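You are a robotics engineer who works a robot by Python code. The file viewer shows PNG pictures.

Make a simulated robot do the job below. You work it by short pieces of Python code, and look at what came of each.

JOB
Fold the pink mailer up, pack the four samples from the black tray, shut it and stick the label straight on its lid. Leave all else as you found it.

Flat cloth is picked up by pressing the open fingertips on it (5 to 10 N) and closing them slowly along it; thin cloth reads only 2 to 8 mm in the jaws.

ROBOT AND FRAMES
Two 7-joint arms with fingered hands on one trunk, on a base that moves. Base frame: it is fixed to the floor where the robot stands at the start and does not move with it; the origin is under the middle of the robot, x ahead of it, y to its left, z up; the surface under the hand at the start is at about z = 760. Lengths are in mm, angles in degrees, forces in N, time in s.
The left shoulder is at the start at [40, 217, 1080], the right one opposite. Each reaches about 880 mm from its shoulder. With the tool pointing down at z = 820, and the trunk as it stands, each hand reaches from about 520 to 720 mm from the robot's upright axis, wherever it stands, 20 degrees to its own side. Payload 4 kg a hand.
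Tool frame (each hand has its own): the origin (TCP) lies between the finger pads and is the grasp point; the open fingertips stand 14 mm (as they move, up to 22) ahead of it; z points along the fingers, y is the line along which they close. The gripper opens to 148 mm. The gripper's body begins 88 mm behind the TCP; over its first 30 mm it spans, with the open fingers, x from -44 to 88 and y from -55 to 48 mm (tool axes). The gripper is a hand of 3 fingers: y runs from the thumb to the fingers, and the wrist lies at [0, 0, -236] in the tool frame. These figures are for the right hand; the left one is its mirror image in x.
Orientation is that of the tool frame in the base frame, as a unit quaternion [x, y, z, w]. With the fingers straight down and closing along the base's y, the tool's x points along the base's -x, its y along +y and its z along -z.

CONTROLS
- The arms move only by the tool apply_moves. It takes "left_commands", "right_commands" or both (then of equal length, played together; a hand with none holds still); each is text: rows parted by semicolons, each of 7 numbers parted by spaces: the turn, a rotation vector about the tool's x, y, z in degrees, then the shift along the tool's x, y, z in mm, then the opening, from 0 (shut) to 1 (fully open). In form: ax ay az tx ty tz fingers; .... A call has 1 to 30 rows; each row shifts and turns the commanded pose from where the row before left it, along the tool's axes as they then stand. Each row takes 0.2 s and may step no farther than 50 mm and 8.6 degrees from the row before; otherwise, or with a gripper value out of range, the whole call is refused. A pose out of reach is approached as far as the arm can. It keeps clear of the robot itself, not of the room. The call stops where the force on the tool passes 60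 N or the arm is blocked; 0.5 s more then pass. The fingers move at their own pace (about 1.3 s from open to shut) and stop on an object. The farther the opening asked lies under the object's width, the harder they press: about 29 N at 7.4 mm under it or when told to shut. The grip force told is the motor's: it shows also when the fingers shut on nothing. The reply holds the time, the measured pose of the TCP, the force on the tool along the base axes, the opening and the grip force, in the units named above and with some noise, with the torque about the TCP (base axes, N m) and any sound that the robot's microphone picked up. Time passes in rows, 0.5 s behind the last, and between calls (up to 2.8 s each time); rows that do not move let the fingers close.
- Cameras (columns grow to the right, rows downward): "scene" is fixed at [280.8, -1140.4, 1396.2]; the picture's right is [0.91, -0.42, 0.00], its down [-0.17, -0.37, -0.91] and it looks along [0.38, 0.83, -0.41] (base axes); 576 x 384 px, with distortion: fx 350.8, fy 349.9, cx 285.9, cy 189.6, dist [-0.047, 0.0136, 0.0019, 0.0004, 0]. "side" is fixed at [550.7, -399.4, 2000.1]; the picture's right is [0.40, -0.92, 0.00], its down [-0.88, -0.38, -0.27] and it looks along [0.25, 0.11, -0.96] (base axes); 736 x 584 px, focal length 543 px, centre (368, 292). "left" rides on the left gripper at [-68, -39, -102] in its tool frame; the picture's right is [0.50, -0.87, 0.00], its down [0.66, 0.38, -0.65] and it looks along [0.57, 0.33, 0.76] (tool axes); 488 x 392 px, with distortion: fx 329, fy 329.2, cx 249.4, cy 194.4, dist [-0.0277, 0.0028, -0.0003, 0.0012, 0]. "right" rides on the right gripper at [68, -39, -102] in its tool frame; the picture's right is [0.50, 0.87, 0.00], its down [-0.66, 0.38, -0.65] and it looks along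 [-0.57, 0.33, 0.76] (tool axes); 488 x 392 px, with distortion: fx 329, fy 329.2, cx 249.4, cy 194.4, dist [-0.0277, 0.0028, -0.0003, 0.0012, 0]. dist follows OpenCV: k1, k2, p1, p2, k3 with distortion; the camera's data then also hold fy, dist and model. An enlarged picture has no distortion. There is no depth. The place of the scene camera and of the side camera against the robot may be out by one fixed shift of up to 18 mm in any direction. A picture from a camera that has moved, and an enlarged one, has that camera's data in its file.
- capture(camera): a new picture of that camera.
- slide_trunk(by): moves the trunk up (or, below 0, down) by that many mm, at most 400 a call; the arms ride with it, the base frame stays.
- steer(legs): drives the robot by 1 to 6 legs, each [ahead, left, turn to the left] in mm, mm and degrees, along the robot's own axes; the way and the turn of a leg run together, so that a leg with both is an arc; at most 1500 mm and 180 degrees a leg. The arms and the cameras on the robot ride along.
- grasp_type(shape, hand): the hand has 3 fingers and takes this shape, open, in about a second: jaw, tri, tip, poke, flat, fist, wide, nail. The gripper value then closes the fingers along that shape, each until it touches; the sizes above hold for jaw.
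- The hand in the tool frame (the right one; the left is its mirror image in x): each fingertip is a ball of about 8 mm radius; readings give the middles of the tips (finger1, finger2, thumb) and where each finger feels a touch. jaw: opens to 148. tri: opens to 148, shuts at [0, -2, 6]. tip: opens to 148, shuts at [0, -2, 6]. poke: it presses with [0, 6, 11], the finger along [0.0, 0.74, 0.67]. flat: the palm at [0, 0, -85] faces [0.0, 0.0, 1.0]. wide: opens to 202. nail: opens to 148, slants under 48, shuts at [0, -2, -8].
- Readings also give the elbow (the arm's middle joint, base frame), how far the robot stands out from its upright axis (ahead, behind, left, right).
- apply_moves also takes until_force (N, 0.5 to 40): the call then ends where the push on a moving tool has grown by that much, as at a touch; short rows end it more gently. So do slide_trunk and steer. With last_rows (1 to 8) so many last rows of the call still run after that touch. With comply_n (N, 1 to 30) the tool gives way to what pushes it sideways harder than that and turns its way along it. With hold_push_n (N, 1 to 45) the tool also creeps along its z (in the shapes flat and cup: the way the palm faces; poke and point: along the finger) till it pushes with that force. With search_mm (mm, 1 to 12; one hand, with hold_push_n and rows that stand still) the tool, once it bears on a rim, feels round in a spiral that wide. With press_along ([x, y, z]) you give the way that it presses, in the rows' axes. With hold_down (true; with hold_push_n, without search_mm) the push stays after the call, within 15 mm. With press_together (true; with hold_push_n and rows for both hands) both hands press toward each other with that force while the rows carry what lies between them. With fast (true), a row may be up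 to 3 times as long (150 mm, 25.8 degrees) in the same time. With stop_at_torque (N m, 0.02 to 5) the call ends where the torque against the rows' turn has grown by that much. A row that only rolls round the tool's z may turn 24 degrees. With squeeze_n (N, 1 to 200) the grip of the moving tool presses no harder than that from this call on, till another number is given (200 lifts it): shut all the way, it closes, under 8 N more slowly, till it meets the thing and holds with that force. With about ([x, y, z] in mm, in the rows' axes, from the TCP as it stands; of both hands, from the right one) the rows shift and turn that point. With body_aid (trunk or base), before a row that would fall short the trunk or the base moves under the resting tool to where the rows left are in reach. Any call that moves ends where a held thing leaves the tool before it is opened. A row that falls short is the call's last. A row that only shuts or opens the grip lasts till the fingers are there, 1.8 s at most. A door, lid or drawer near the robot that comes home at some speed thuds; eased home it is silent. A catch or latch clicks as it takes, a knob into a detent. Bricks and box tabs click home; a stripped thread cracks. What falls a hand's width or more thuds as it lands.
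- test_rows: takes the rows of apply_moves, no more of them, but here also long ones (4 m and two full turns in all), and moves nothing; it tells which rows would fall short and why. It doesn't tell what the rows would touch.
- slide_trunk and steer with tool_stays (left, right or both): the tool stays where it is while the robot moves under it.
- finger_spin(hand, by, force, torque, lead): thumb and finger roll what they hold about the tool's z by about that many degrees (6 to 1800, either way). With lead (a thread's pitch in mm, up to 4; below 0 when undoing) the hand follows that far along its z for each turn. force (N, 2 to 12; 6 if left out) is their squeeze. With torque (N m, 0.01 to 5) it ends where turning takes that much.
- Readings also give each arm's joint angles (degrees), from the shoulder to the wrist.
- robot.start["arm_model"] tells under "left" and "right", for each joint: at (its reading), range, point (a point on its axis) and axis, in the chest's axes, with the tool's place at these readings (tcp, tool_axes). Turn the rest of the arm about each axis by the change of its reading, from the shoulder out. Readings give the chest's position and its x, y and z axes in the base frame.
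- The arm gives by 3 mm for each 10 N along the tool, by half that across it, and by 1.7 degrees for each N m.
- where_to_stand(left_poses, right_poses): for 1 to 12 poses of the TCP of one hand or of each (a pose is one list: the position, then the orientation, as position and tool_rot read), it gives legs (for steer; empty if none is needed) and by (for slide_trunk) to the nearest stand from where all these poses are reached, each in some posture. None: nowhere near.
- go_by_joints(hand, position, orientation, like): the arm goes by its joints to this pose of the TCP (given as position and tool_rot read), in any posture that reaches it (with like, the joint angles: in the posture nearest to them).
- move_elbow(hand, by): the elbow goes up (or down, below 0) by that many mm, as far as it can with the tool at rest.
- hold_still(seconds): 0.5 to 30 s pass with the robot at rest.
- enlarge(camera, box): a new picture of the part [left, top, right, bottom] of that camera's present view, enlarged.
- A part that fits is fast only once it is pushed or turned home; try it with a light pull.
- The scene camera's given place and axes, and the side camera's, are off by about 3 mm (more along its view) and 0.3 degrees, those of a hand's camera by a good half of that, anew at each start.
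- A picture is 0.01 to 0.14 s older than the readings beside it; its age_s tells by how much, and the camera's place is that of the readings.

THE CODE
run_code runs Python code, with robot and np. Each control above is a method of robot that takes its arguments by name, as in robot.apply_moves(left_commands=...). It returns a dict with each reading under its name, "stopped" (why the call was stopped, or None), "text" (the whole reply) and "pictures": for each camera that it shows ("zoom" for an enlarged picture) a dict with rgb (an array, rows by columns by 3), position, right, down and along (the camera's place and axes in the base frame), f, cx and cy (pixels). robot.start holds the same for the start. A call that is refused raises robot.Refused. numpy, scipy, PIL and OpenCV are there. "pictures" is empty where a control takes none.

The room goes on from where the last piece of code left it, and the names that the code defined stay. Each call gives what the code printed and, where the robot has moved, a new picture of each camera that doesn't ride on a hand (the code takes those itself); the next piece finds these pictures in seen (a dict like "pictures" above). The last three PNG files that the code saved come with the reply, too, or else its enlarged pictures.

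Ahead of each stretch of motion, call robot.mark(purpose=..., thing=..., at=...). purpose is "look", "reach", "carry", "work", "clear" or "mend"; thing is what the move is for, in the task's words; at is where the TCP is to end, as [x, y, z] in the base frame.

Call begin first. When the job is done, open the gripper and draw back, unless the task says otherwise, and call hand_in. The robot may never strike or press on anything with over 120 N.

Request:
begin()

```text
The code runs in /workdir/runs/start0.
clock: 0.0
left_position: [449.6, -51.3, 916.1]
left_tool_rot: [0.0, 1.0, 0.0, 0.0]
left_ft_force: [-0.8, 0.0, -0.5]
left_torque: [-0.01, 0.02, 0.02]
left_width: 147.9
left_grip_force: 0.1
left_shape: jaw
left_fingertips: [[-71.4, 41.8, 6.4], [71.0, 41.1, 5.9], [0.4, -82.5, 5.8]]
left_joint angles: [105.9, 5.7, -97.3, 92.8, -105.6, 100.8, -35.9]
left_elbow: [393.7, 224.0, 1177.7]
right_position: [359.5, -382.5, 965.8]
right_tool_rot: [-0.001, 1.0, 0.001, -0.001]
right_ft_force: [-0.6, -0.2, 0.6]
right_torque: [-0.02, -0.01, -0.04]
right_width: 148.1
right_grip_force: 0.1
right_shape: jaw
right_fingertips: [[71.5, 41.6, 6.2], [-72.0, 40.9, 5.1], [-0.5, -81.8, 6.7]]
right_joint angles: [-11.9, 133.2, 4.7, 121.1, 144.4, -72.6, -41.0]
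right_elbow: [121.8, -483.8, 1316.5]
trunk travel left (down, up): [-250.0, 256.0]
robot x, y, heading: [0.1, -1.4, 0.1]
stands out: [544.0, 276.0, 284.0, 563.0]
chest position: [4.5, -2.5, 1080.2]
chest axes: [[1.0, 0.0, -0.0039], [0.0, 1.0, 0.0018], [0.0039, -0.0018, 1.0]]
at 0 s; pictures: scene, side
```

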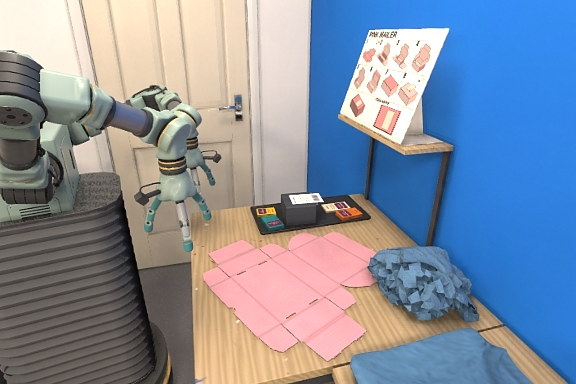

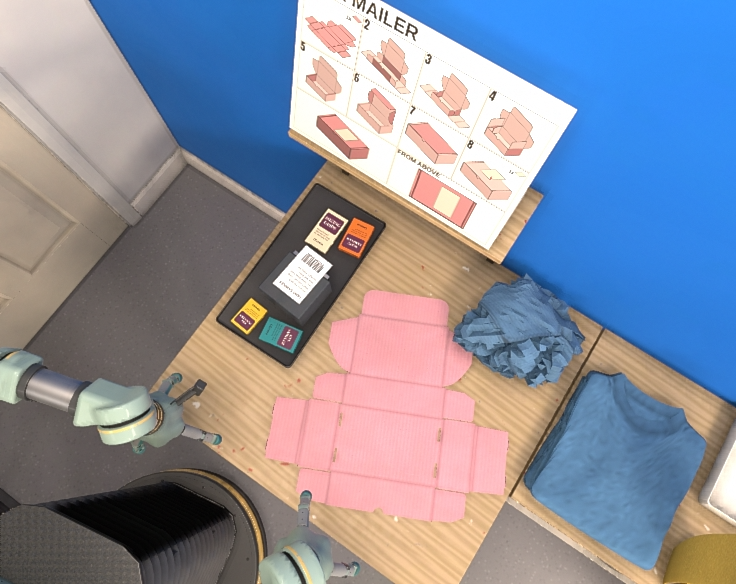

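```python
from PIL import Image
print(robot.start.keys())
def save(p,name):
    Image.fromarray(p['rgb']).save(name)
r=robot.enlarge(camera='side',box=[280,0,580,260]); print(r['pictures'].keys()); save(r['pictures']['zoom'],'a.png')
print({k:v for k,v in r['pictures']['zoom'].items() if k!='rgb'}, r['pictures']['zoom']['rgb'].shape)
r=robot.enlarge(camera='scene',box=[325,15,465,155]); save(r['pictures']['zoom'],'b.png')
r=robot.enlarge(camera='side',box=[250,270,530,540]); save(r['pictures']['zoom'],'c.png')
print(robot.start['arm_model'])
```

```text
dict_keys(['stopped', 'text', 'clock', 'left_position', 'left_tool_rot', 'left_ft_force', 'left_torque', 'left_width', 'left_grip_force', 'left_shape', 'left_fingertips', 'left_joint angles', 'left_elbow', 'right_position', 'right_tool_rot', 'right_ft_force', 'right_torque', 'right_width', 'right_grip_force', 'right_shape', 'right_fingertips', 'right_joint angles', 'right_elbow', 'trunk travel left (down, up)', 'robot x, y, heading', 'stands out', 'chest position', 'chest axes', 'pictures', 'arm_model'])
dict_keys(['zoom'])
{'position': array([ 550.7, -399.4, 2000.1]), 'right': array([ 0.3986, -0.9171,  0.    ]), 'down': array([-0.8828, -0.3837, -0.271 ]), 'along': array([ 0.2485,  0.108 , -0.9626]), 'f': 1219.0, 'cx': 228.7, 'cy': 655.9, 'age_s': 0.071} (584, 736, 3)
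{'left': {'at': [105.94, 5.72, -97.35, 92.8, -105.64, 100.76, -35.88], 'range': [[-66.0, 170.0], [-23.0, 147.0], [-147.0, 147.0], [2.0, 144.0], [-164.0, 164.0], [-164.0, 164.0], [-172.0, 172.0]], 'point': [[35.8, 148.4, 0.7], [35.8, 218.5, 0.6], [140.5, 229.5, 30.9], [388.8, 225.4, 98.9], [425.1, 138.9, 97.5], [440.9, -48.2, 77.3], [441.3, -48.4, 22.3]], 'axis': [[0.0, -1.0, 0.0018], [-0.2784, 0.0017, 0.9605], [-0.9557, -0.1002, -0.2768], [0.2638, 0.1256, -0.9564], [-0.0837, 0.9907, 0.107], [0.6978, 0.5094, 0.5035], [-0.0067, 0.0027, 1.0]], 'slides': [False, False, False, False, False, False, False], 'tcp': [442.5, -48.9, -158.4], 'tool_axes': [[-1.0, -0.0008, -0.0067], [-0.0008, 1.0, -0.0027], [0.0067, -0.0027, -1.0]]}, 'right': {'at': [-11.94, 133.17, 4.73, 121.13, 144.37, -72.61, -40.98], 'range': [[-66.0, 170.0], [-23.0, 147.0], [-147.0, 147.0], [2.0, 144.0], [-164.0, 164.0], [-164.0, 164.0], [-172.0, 172.0]], 'point': [[35.8, -144.5, 1.2], [35.8, -214.6, 1.4], [51.0, -294.4, 74.9], [116.2, -478.9, 242.2], [204.0, -459.0, 215.4], [350.1, -378.8, 126.7], [350.5, -378.9, 71.7]], 'axis': [[0.0, -1.0, 0.0018], [-0.9792, 0.0004, 0.203], [0.1389, -0.7281, 0.6712], [0.0669, 0.6831, 0.7272], [0.7739, 0.4245, -0.4699], [0.6576, -0.5682, -0.4946], [0.0067, -0.0021, -1.0]], 'slides': [False, False, False, False, False, False, False], 'tcp': [351.7, -379.3, -109.0], 'tool_axes': [[-1.0, -0.001, -0.0067], [-0.001, 1.0, -0.0021], [0.0067, -0.0021, -1.0]]}}
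at 0 s; pictures: a.png, b.png, c.png
```

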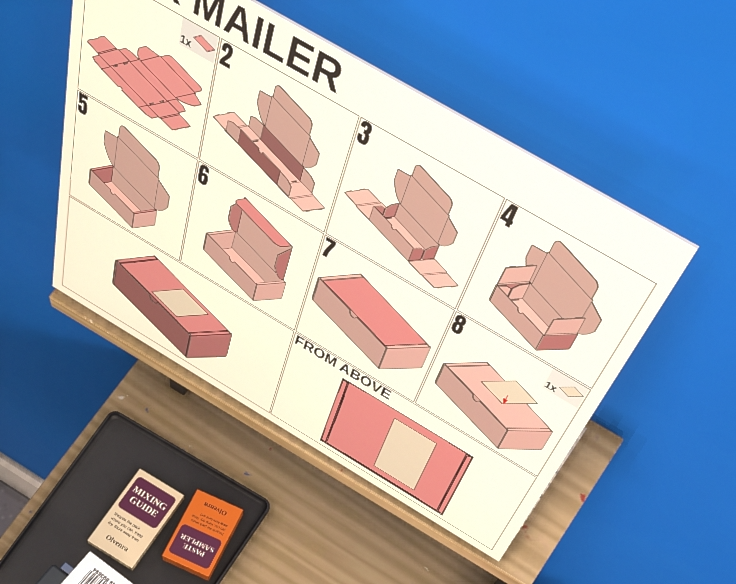

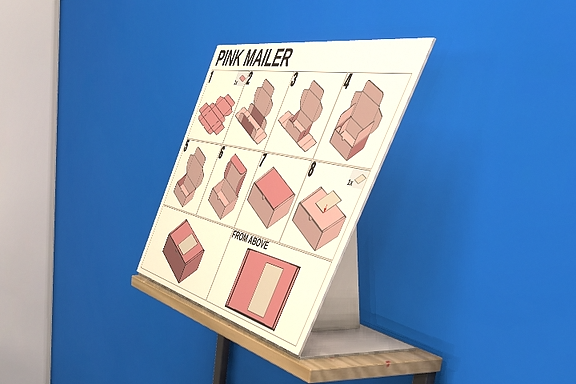

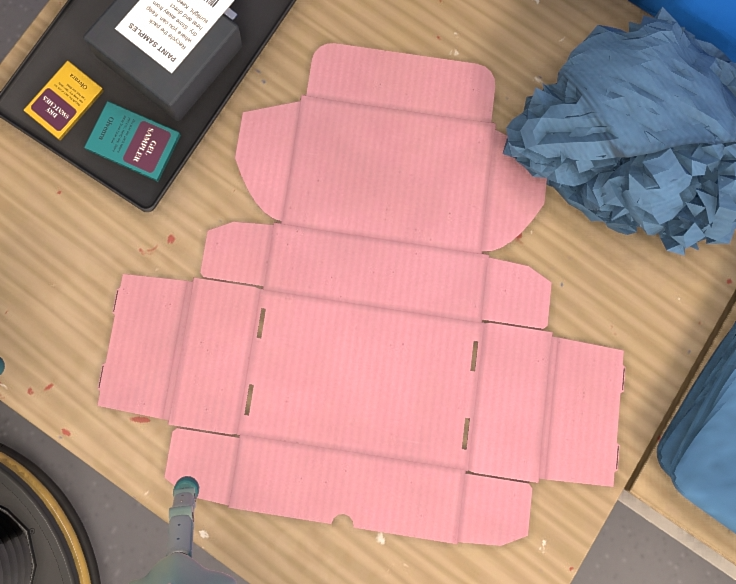

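```python
r=robot.enlarge(camera='side',box=[300,5,430,105]); save(r['pictures']['zoom'],'a.png')
r=robot.enlarge(camera='side',box=[410,60,540,170]); save(r['pictures']['zoom'],'b.png')
r=robot.enlarge(camera='side',box=[295,50,425,170]); save(r['pictures']['zoom'],'c.png')
```

```text
at 0 s; pictures: a.png, b.png, c.png
```

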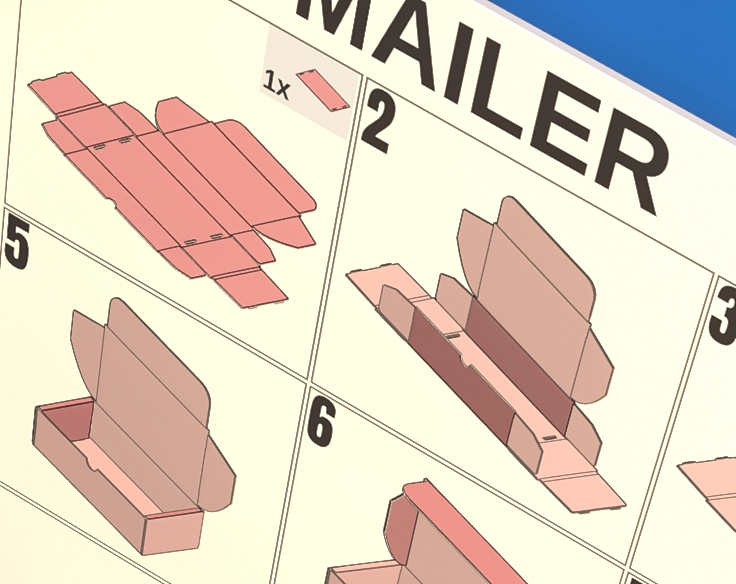

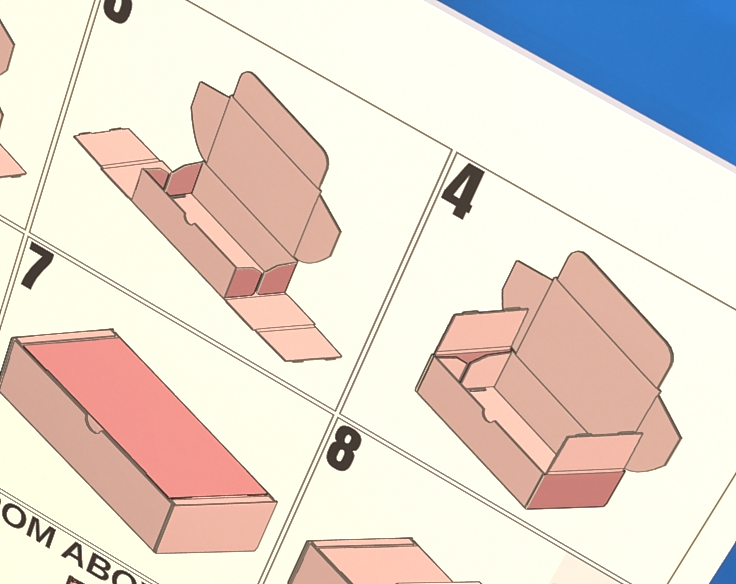

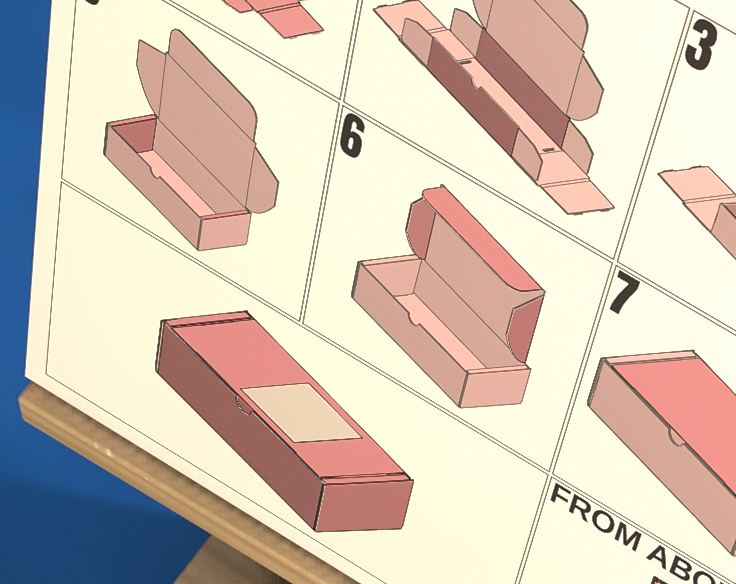

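```python
r=robot.enlarge(camera='side',box=[395,110,525,240]); save(r['pictures']['zoom'],'a.png')
r=robot.enlarge(camera='side',box=[210,180,400,370]); save(r['pictures']['zoom'],'b.png')
r=robot.enlarge(camera='scene',box=[245,170,380,250]); save(r['pictures']['zoom'],'c.png')
```

```text
at 0 s; pictures: a.png, b.png, c.png
```

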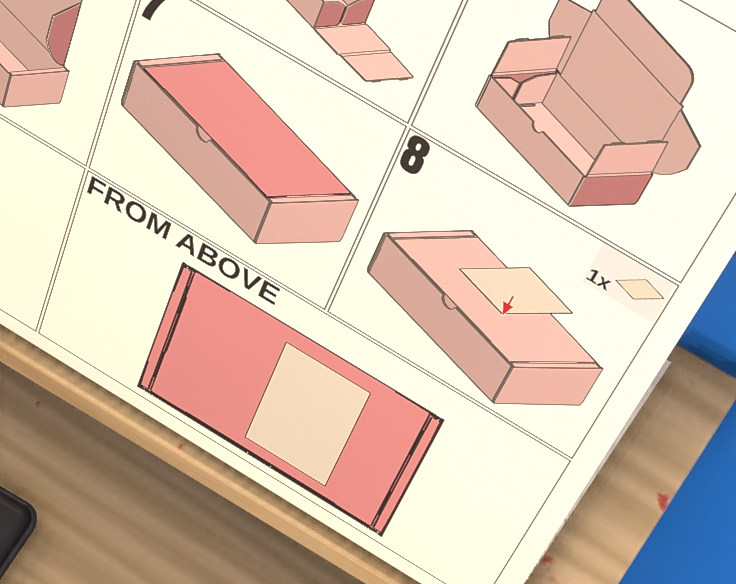

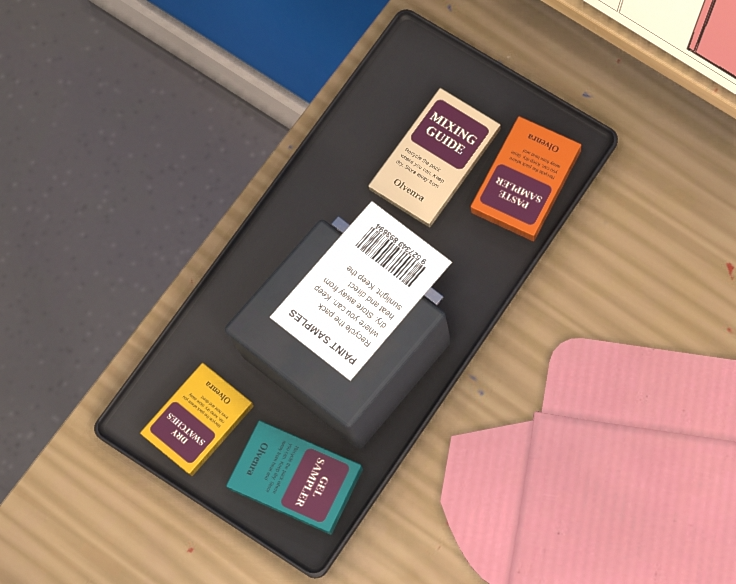

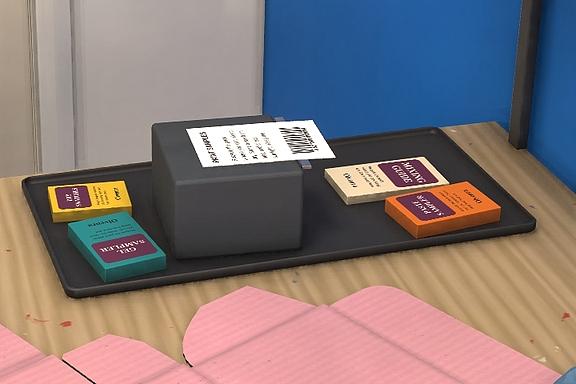

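```python
import cv2
from scipy.spatial.transform import Rotation as Rot
S0=robot.start['pictures']
for k,p in S0.items(): print(k,{a:b for a,b in p.items() if a!='rgb'})
def cam_R(p): return np.array([p['right'],p['down'],p['along']],float)
def project(p,P):
    P=np.atleast_2d(np.array(P,float))
    q=(P-np.array(p['position']))@cam_R(p).T
    x=q[:,0]/q[:,2]; y=q[:,1]/q[:,2]
    fy=p.get('fy',p['f'])
    if p.get('dist') is not None:
        k1,k2,p1,p2,k3=p['dist']; r2=x*x+y*y; rad=1+k1*r2+k2*r2*r2+k3*r2**3
        x,y=x*rad+2*p1*x*y+p2*(r2+2*x*x), y*rad+p1*(r2+2*y*y)+2*p2*x*y
    return np.stack([p['cx']+p['f']*x,p['cy']+fy*y],1)
def ray(p,uv):
    fy=p.get('fy',p['f'])
    x=(uv[0]-p['cx'])/p['f']; y=(uv[1]-p['cy'])/fy
    if p.get('dist') is not None:
        K=np.eye(3); o=cv2.undistortPoints(np.array([[[x,y]]],float),K,np.array(p['dist'],float)); x,y=o[0,0]
    d=np.array([x,y,1.0])@cam_R(p); return np.array(p['position'],float),d/np.linalg.norm(d)
def onz(p,uv,z):
    o,d=ray(p,uv); return o+d*(z-o[2])/d[2]
def tri(*obs):
    A=np.zeros((3,3)); b=np.zeros(3); rs=[]
    for p,uv in obs:
        o,d=ray(p,uv); M=np.eye(3)-np.outer(d,d); A+=M; b+=M@o; rs.append((o,M))
    X=np.linalg.solve(A,b); return X,[round(float(np.linalg.norm(M@(X-o))),1) for o,M in rs]
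def ortho(p,z,x0,x1,y0,y1,s=1.0,grid=50):
    # top view: up = +x, left = +y
    H=int((x1-x0)*s); W=int((y1-y0)*s)
    xs=x1-np.arange(H)/s; ys=y1-np.arange(W)/s
    X,Y=np.meshgrid(xs,ys,indexing='ij')
    uv=project(p,np.stack([X.ravel(),Y.ravel(),np.full(X.size,z)],1)).astype(np.float32)
    im=cv2.remap(p['rgb'],uv[:,0].reshape(H,W),uv[:,1].reshape(H,W),cv2.INTER_CUBIC)
    im=np.ascontiguousarray(im)
    if grid:
        for x in range(int(np.ceil(x0/grid)*grid),int(x1),grid):
            r=int((x1-x)*s); cv2.line(im,(0,r),(8,r),(255,255,0),1); cv2.putText(im,str(x),(10,r+4),0,0.35,(255,255,255),1)
            for y in range(int(np.ceil(y0/grid)*grid),int(y1),grid):
                c=int((y1-y)*s); cv2.circle(im,(c,r),1,(0,0,255),-1)
        for y in range(int(np.ceil(y0/grid)*grid),int(y1),grid):
            c=int((y1-y)*s); cv2.line(im,(c,0),(c,8),(255,255,0),1); cv2.putText(im,str(y),(c-12,20),0,0.35,(255,255,255),1)
    return im
im=ortho(S0['side'],760,350,1300,-800,300,1.0); Image.fromarray(im).save('a.png')
im=ortho(S0['scene'],760,350,1300,-800,300,1.0); Image.fromarray(im).save('b.png')
```

```text
scene {'position': array([  280.8, -1140.4,  1396.2]), 'right': array([ 0.9082, -0.4186,  0.    ]), 'down': array([-0.1707, -0.3703, -0.9131]), 'along': array([ 0.3822,  0.8292, -0.4078]), 'f': 350.8, 'cx': 285.9, 'cy': 189.6, 'fy': 349.9, 'dist': array([-0.047 ,  0.0136,  0.0019,  0.0004,  0.    ]), 'model': 'radial', 'age_s': 0.092}
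right {'position': array([ 293. , -422. , 1068.1]), 'right': array([-0.5016,  0.8651,  0.0017]), 'down': array([0.6556, 0.3788, 0.6532]), 'along': array([ 0.5645,  0.3288, -0.7571]), 'f': 329.0, 'cx': 249.4, 'cy': 194.4, 'fy': 329.2, 'dist': array([-0.0277,  0.0028, -0.0003,  0.0012,  0.    ]), 'model': 'radial', 'age_s': 0.044}
left {'position': array([ 517.4,  -90.4, 1020.6]), 'right': array([-4.995e-01, -8.663e-01, -8.000e-04]), 'down': array([-0.6551,  0.3772,  0.6546]), 'along': array([-0.5669,  0.3274, -0.756 ]), 'f': 329.0, 'cx': 249.4, 'cy': 194.4, 'fy': 329.2, 'dist': array([-0.0277,  0.0028, -0.0003,  0.0012,  0.    ]), 'model': 'radial', 'age_s': 0.036}
side {'position': array([ 550.7, -399.4, 2000.1]), 'right': array([ 0.3986, -0.9171,  0.    ]), 'down': array([-0.8828, -0.3837, -0.271 ]), 'along': array([ 0.2485,  0.108 , -0.9626]), 'f': 542.7, 'cx': 368.0, 'cy': 292.0, 'age_s': 0.071}
at 0 s; pictures: a.png, b.png
```

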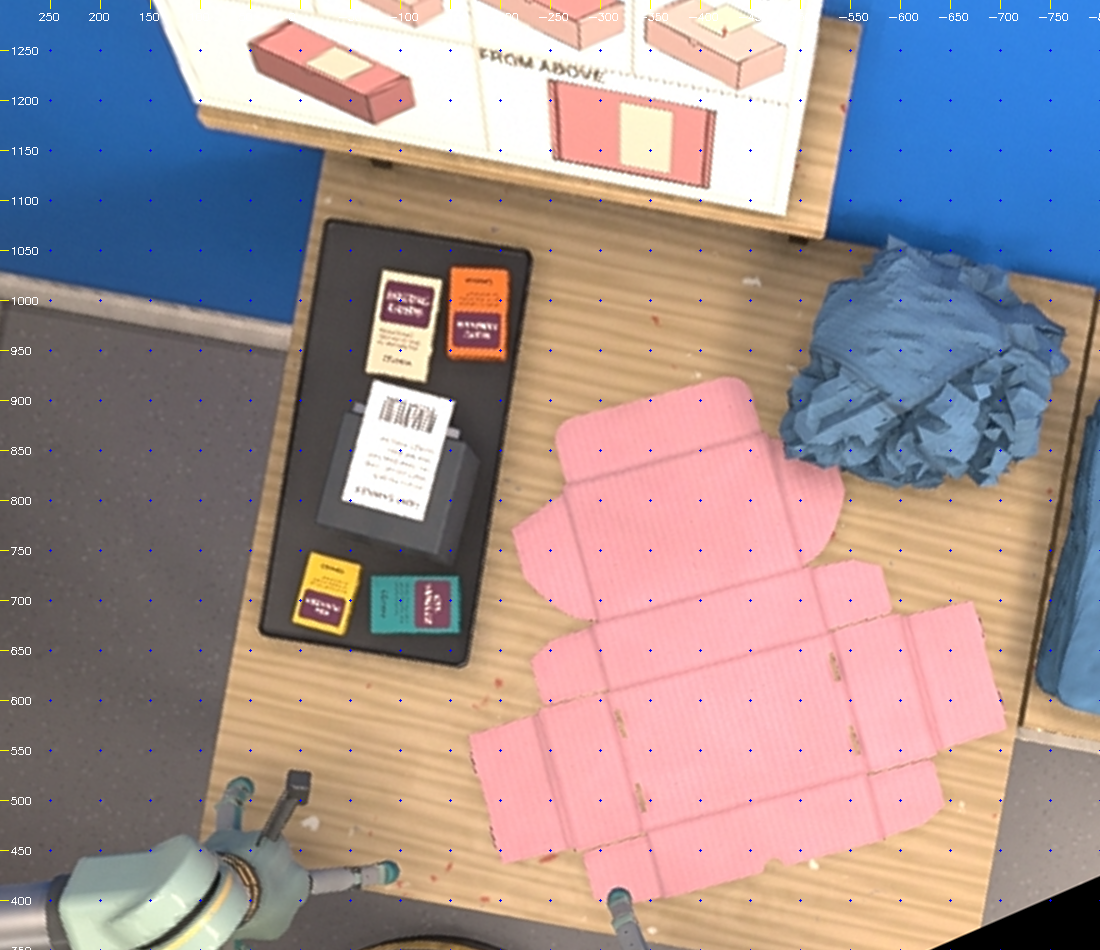

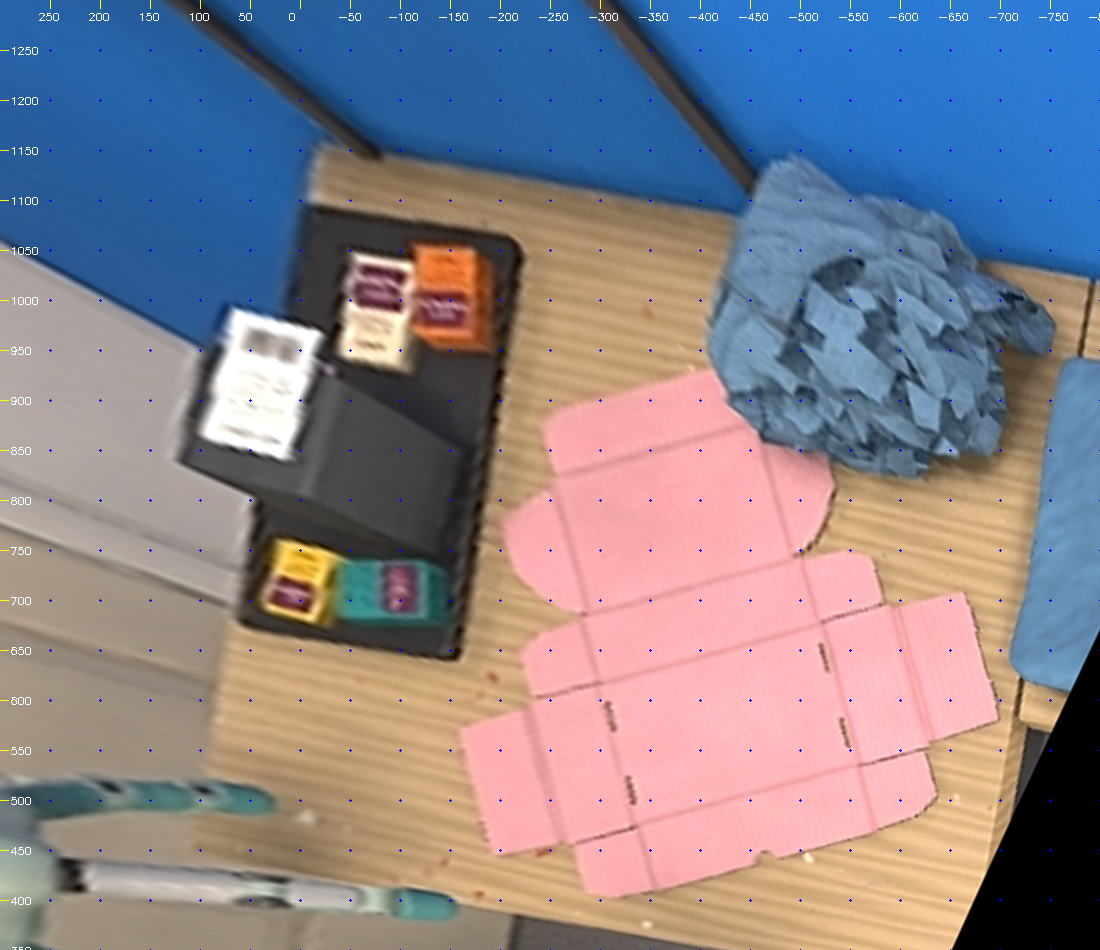

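```python
R0=robot.capture(camera='right')['pictures']['right']; L0=robot.capture(camera='left')['pictures']['left']
Image.fromarray(R0['rgb']).resize((976,784),Image.LANCZOS).save('a.png'); Image.fromarray(L0['rgb']).resize((976,784),Image.LANCZOS).save('b.png')
im=ortho(R0,760,350,1300,-800,300,1.0); Image.fromarray(im).save('c.png')
```

```text
at 0 s; pictures: a.png, b.png, c.png
```

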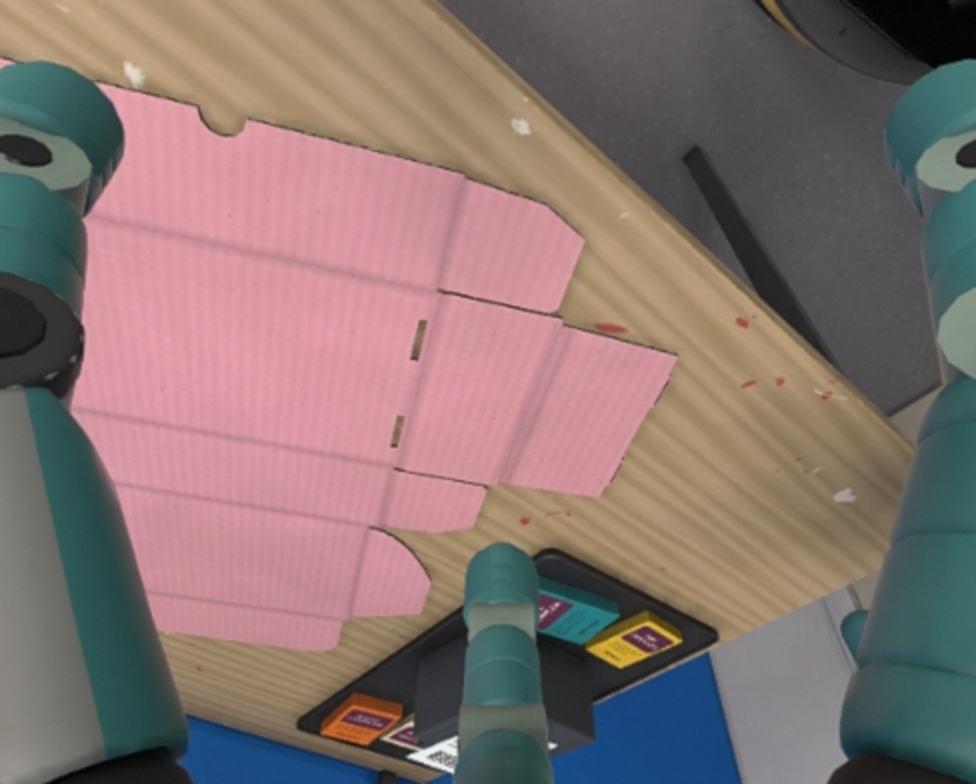

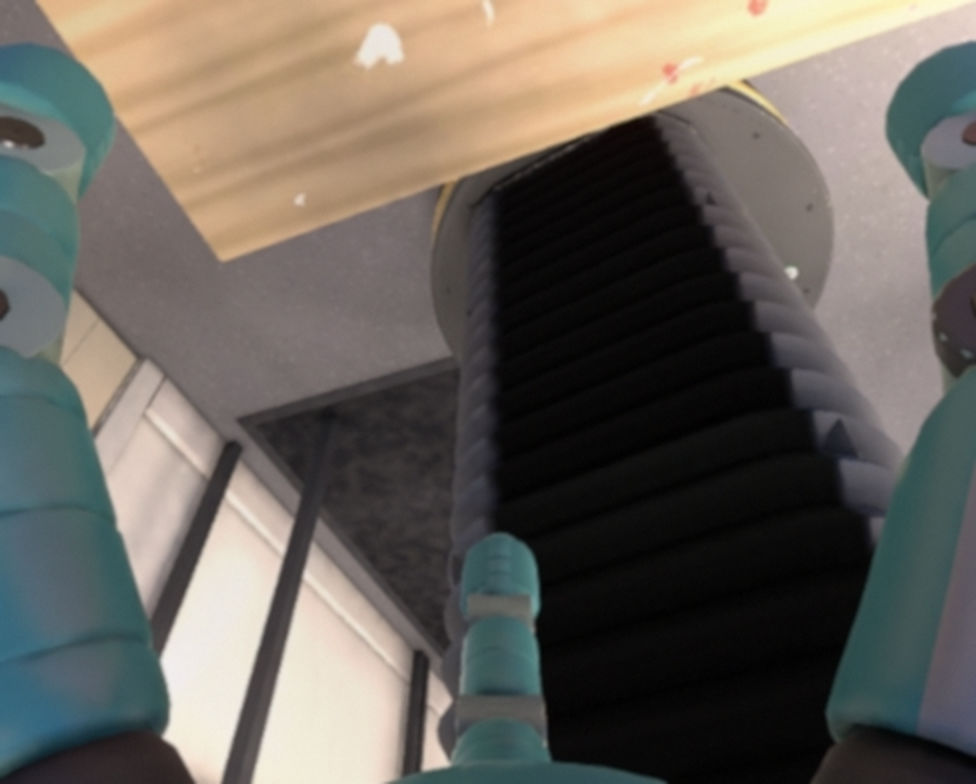

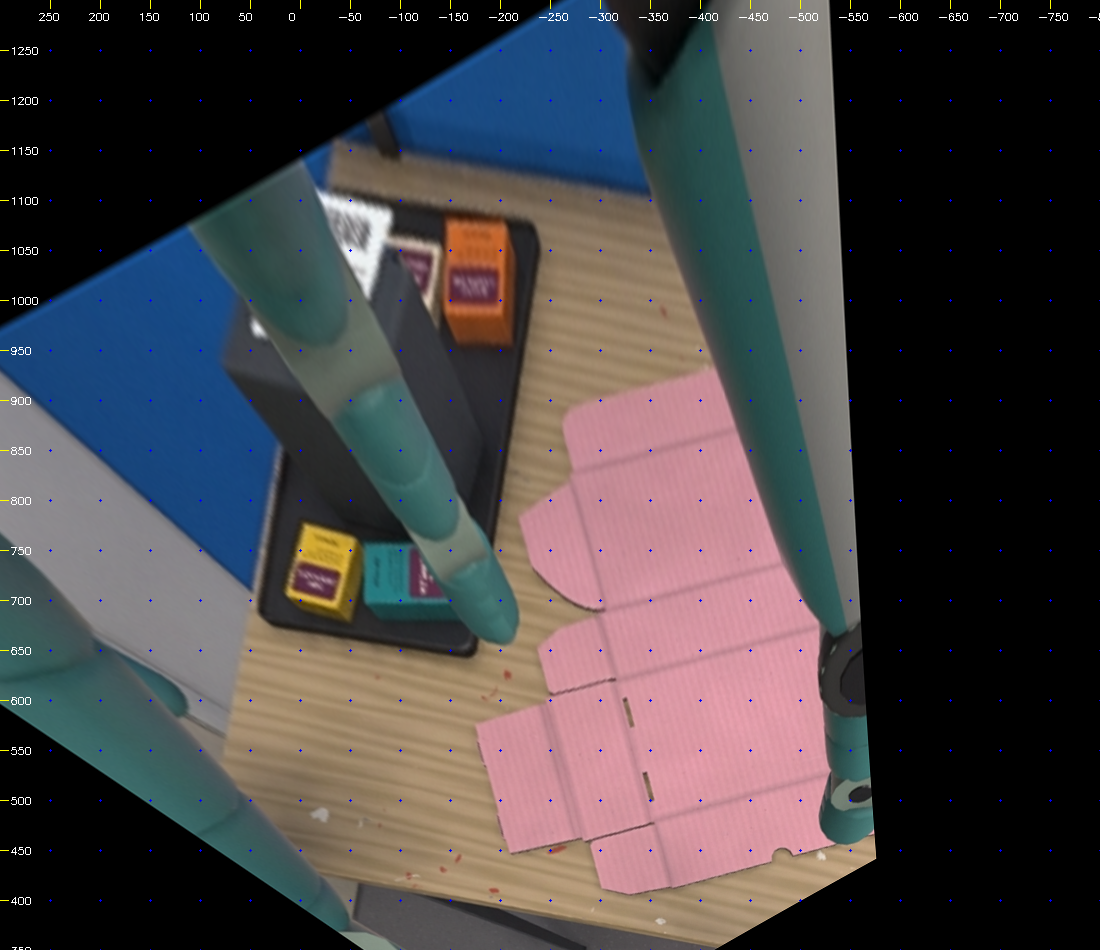

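```python
def zoom(cam,box): return robot.enlarge(camera=cam,box=[int(b) for b in box])['pictures']['zoom']
def zoom_at(cam,P,half,base=None):
    p=base if base is not None else robot.capture(camera=cam)['pictures'][cam]
    uv=project(p,P)[0]; H,W=p['rgb'].shape[:2]; hh=half*H/W
    l=min(max(uv[0]-half,0),W-2*half); t=min(max(uv[1]-hh,0),H-2*hh)
    return zoom(cam,[l,t,l+2*half,t+2*hh])
Zs=zoom('side',[240,270,560,540]); Zc=zoom('scene',[185,215,400,370]); Zr=zoom('right',[30,0,460,345])
for n,p in (('a',Zs),('b',Zc),('c',Zr)):
    im=ortho(p,760,350,950,-750,-100,1.5,grid=0); Image.fromarray(im).save(n+'.png')
```

```text
at 0 s; pictures: a.png, b.png, c.png
```

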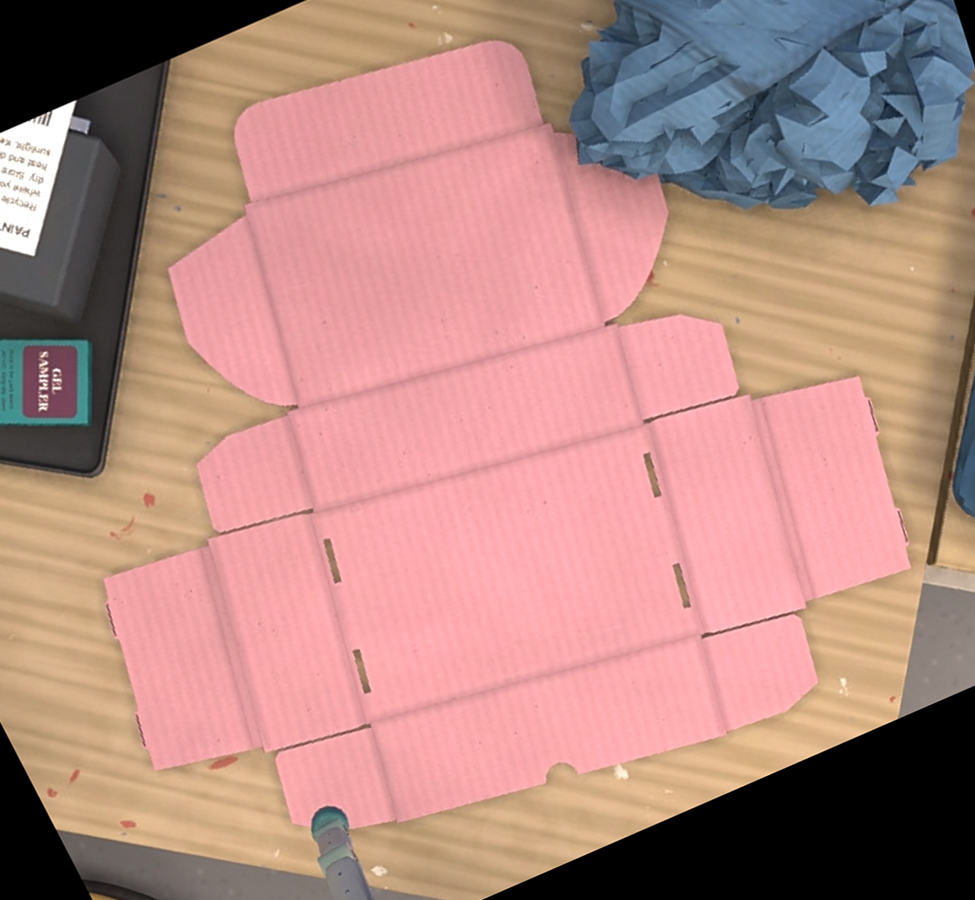

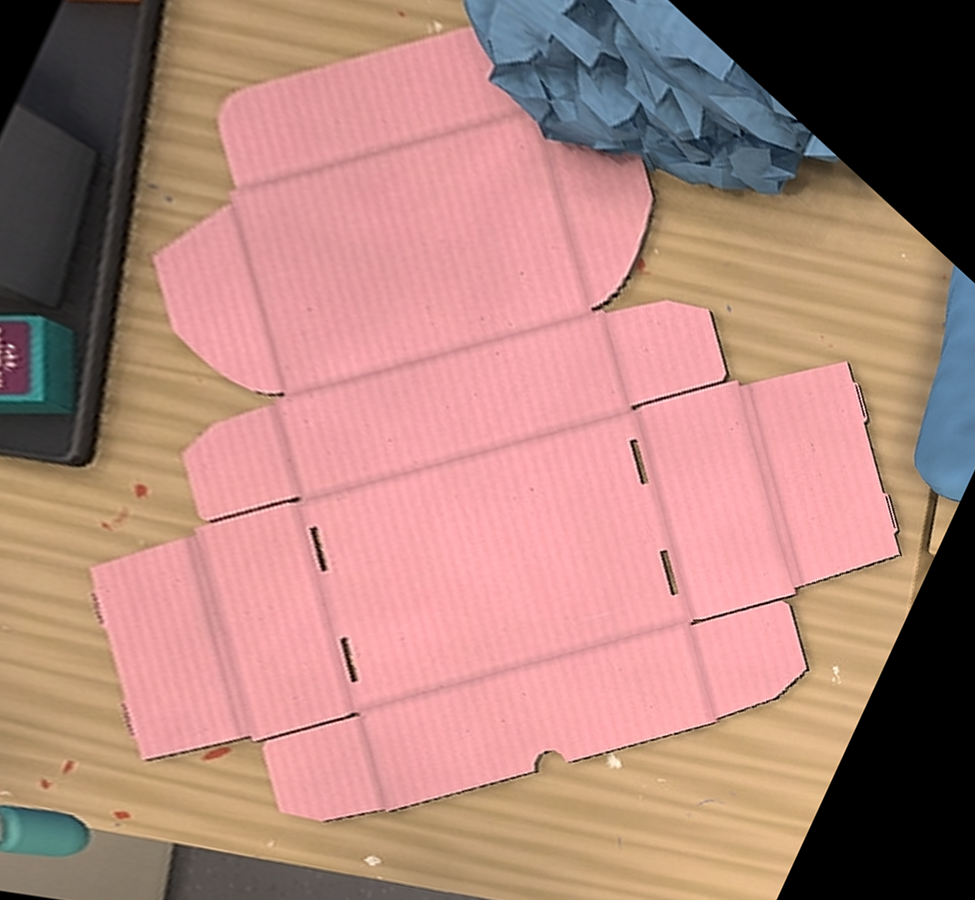

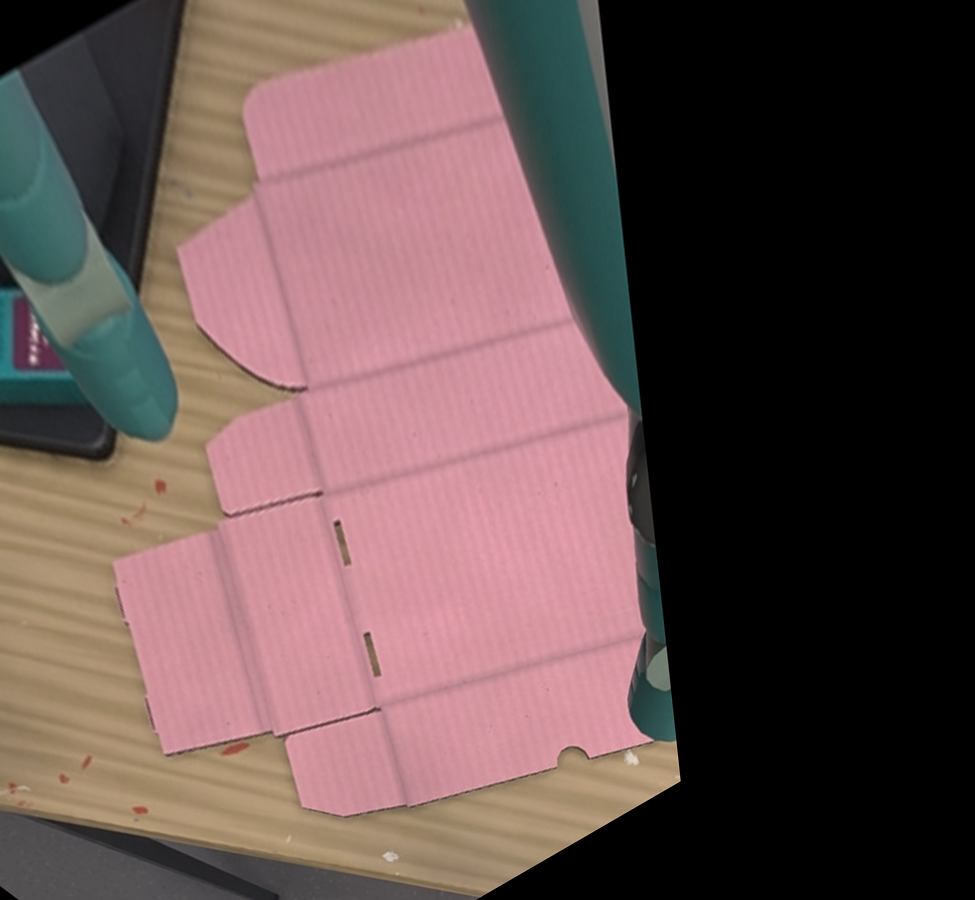

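```python
save(zoom('scene',[110,130,260,260]),'a.png')
save(zoom('scene',[270,290,370,370]),'b.png')
save(zoom('right',[200,250,300,340]),'c.png')
```

```text
at 0 s; pictures: a.png, b.png, c.png
```

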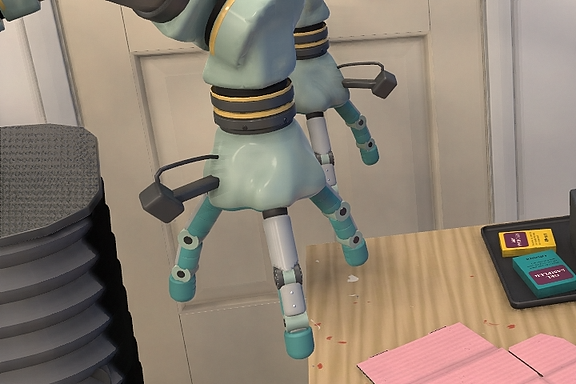

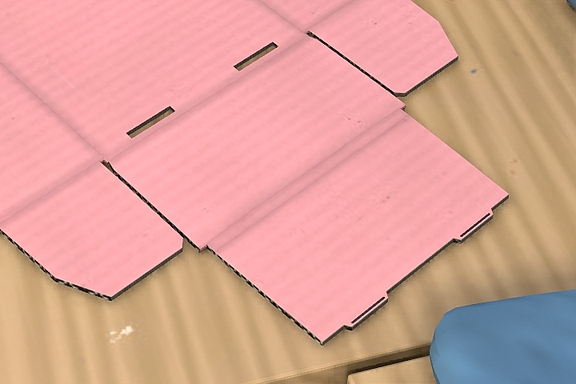

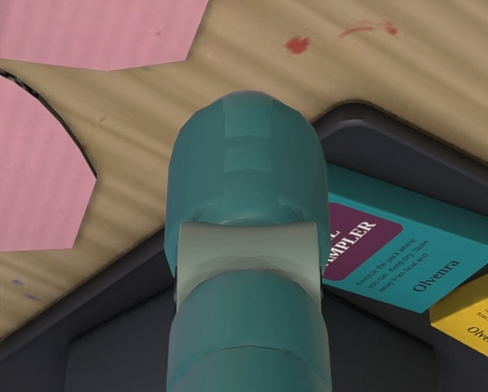

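```python
def qR(q): return Rot.from_quat(q).as_matrix()
st=robot.start
tips={}
for h in ('left','right'):
    R=qR(st[h+'_tool_rot']); P=np.array(st[h+'_position'])
    for i,t in enumerate(st[h+'_fingertips']): tips[h[0]+str(i)]=P+R@np.array(t)
print(tips)
def draw(p,pts,rad=None,col=(255,0,0)):
    im=np.ascontiguousarray(p['rgb'].copy())
    for P in pts:
        uv=project(p,P)[0]; d=(np.array(P)-p['position'])@p['along']
        r=2 if rad is None else int(round(rad*p['f']/d))
        cv2.circle(im,(int(round(uv[0])),int(round(uv[1]))),r,col,1)
    return im
Z1=zoom('side',[120,360,240,470]); Z2=zoom('side',[270,480,390,584]); Z3=zoom('scene',[130,160,240,260])
for n,p in (('a',Z1),('b',Z2),('c',Z3)): Image.fromarray(draw(p,tips.values(),8)).save(n+'.png')
```

```text
{'l0': array([521. ,  -9.5, 909.7]), 'l1': array([378.6, -10.2, 910.2]), 'l2': array([ 449.2, -133.8,  910.3]), 'r0': array([ 287.90475709, -341.03092141,  959.82616432]), 'r1': array([ 431.40778388, -341.44583026,  960.63804639]), 'r2': array([ 360.15002055, -464.28528524,  958.93526469])}
at 0 s; pictures: a.png, b.png, c.png
```

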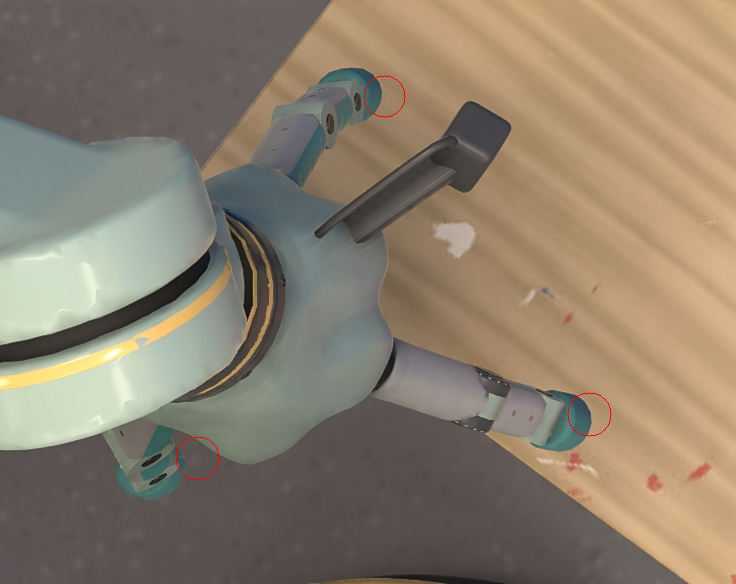

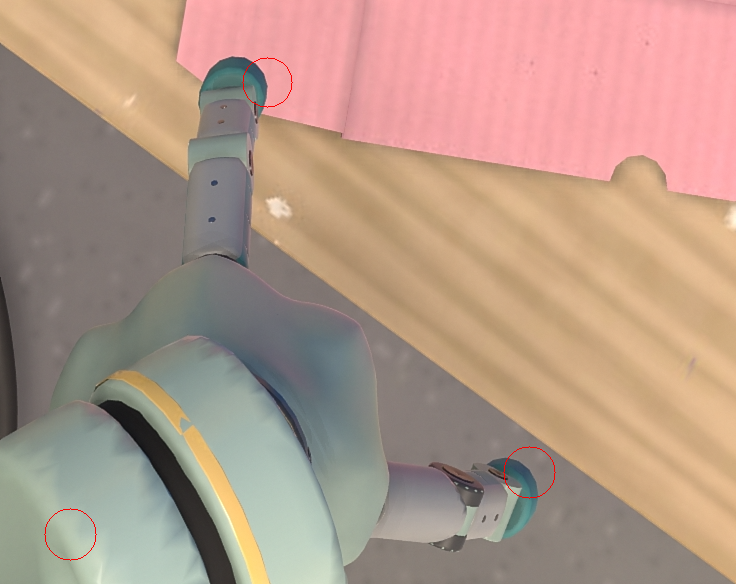

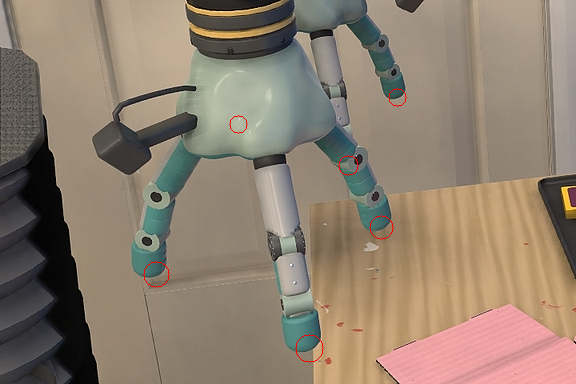

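```python
from scipy.optimize import least_squares
def o2w(c,r,z=760,s=1.5,x1=950,y1=-100): return np.array([x1-r/s,y1-c/s,z])
def blob(p,P,kind,w=9):
    # centroid of a paint spot, in the picture's pixels
    s=5; im=ortho(p,760,P[0]-w,P[0]+w,P[1]-w,P[1]+w,s,grid=0).astype(float)
    if kind=='r': m=(im[...,0]-im[...,1])/(im[...,0]+1)
    else: m=im[...,2]/(im[...,0]+1)
    m=m-np.median(m); m=np.where(m>0.5*m.max(),m,0)
    rr,cc=np.mgrid[:m.shape[0],:m.shape[1]]
    Q=np.array([P[0]+w-(rr*m).sum()/m.sum()/s,P[1]+w-(cc*m).sum()/m.sum()/s,760])
    return project(p,Q)[0],Q
spots={'A':('r',(149,499),(141,490),(160,486),8),'C':('w',(379,871),(373,860),(390,856),9),'E':('r',(127,824),(122,815),(140,810),8),
'F':('r',(74,776),(68,767),(86,762),7),'G':('r',(51,793),(46,784),(64,779),6),'I':('w',(843,686),(836,673),None,10),'J':('r',(411,25),(402,14),None,5)}
obs=[]
for k,(kind,a,b,c,w) in spots.items():
    for cam,p,px in (('side',Zs,a),('scene',Zc,b),('right',Zr,c)):
        if px is None: continue
        uv,Q=blob(p,o2w(*px),kind,w); obs.append((k,cam,p,uv)); print(k,cam,Q.round(1))
# spots seen by the left camera as well
Zl=zoom('left',[100,0,420,200])
Zs2=zoom('side',[150,350,330,500]); Zr2=zoom('right',[330,130,460,280]); Zc2=zoom('scene',[185,215,265,290])
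ims=[ortho(p,760,380,560,-220,40,2,grid=0) for p in (Zs2,Zc2,Zr2,Zl)]
Image.fromarray(np.vstack([np.hstack(ims[:2]),np.hstack(ims[2:])])).save('a.png')
```

```text
A side [ 617.3 -199.   760. ]
A scene [ 623.3 -193.7  760. ]
A right [ 626.1 -206.6  760. ]
C side [ 361.5 -344.   760. ]
C scene [ 376.5 -347.9  760. ]
C right [ 379.2 -360.   760. ]
E side [ 400.8 -185.2  760. ]
E scene [ 406.9 -181.1  760. ]
E right [ 410.1 -193.3  760. ]
F side [ 433.3 -149.6  760. ]
F scene [ 439.2 -145.3  760. ]
F right [ 442.3 -157.7  760. ]
G side [ 421.7 -133.9  760. ]
G scene [ 427.4 -129.9  760. ]
G right [ 430.9 -142.1  760. ]
I side [ 495.4 -661.9  760. ]
I scene [ 503.2 -656.8  760. ]
J side [ 933.6 -374.   760. ]
J scene [ 940.9 -367.5  760. ]
at 0 s; pictures: a.png
```

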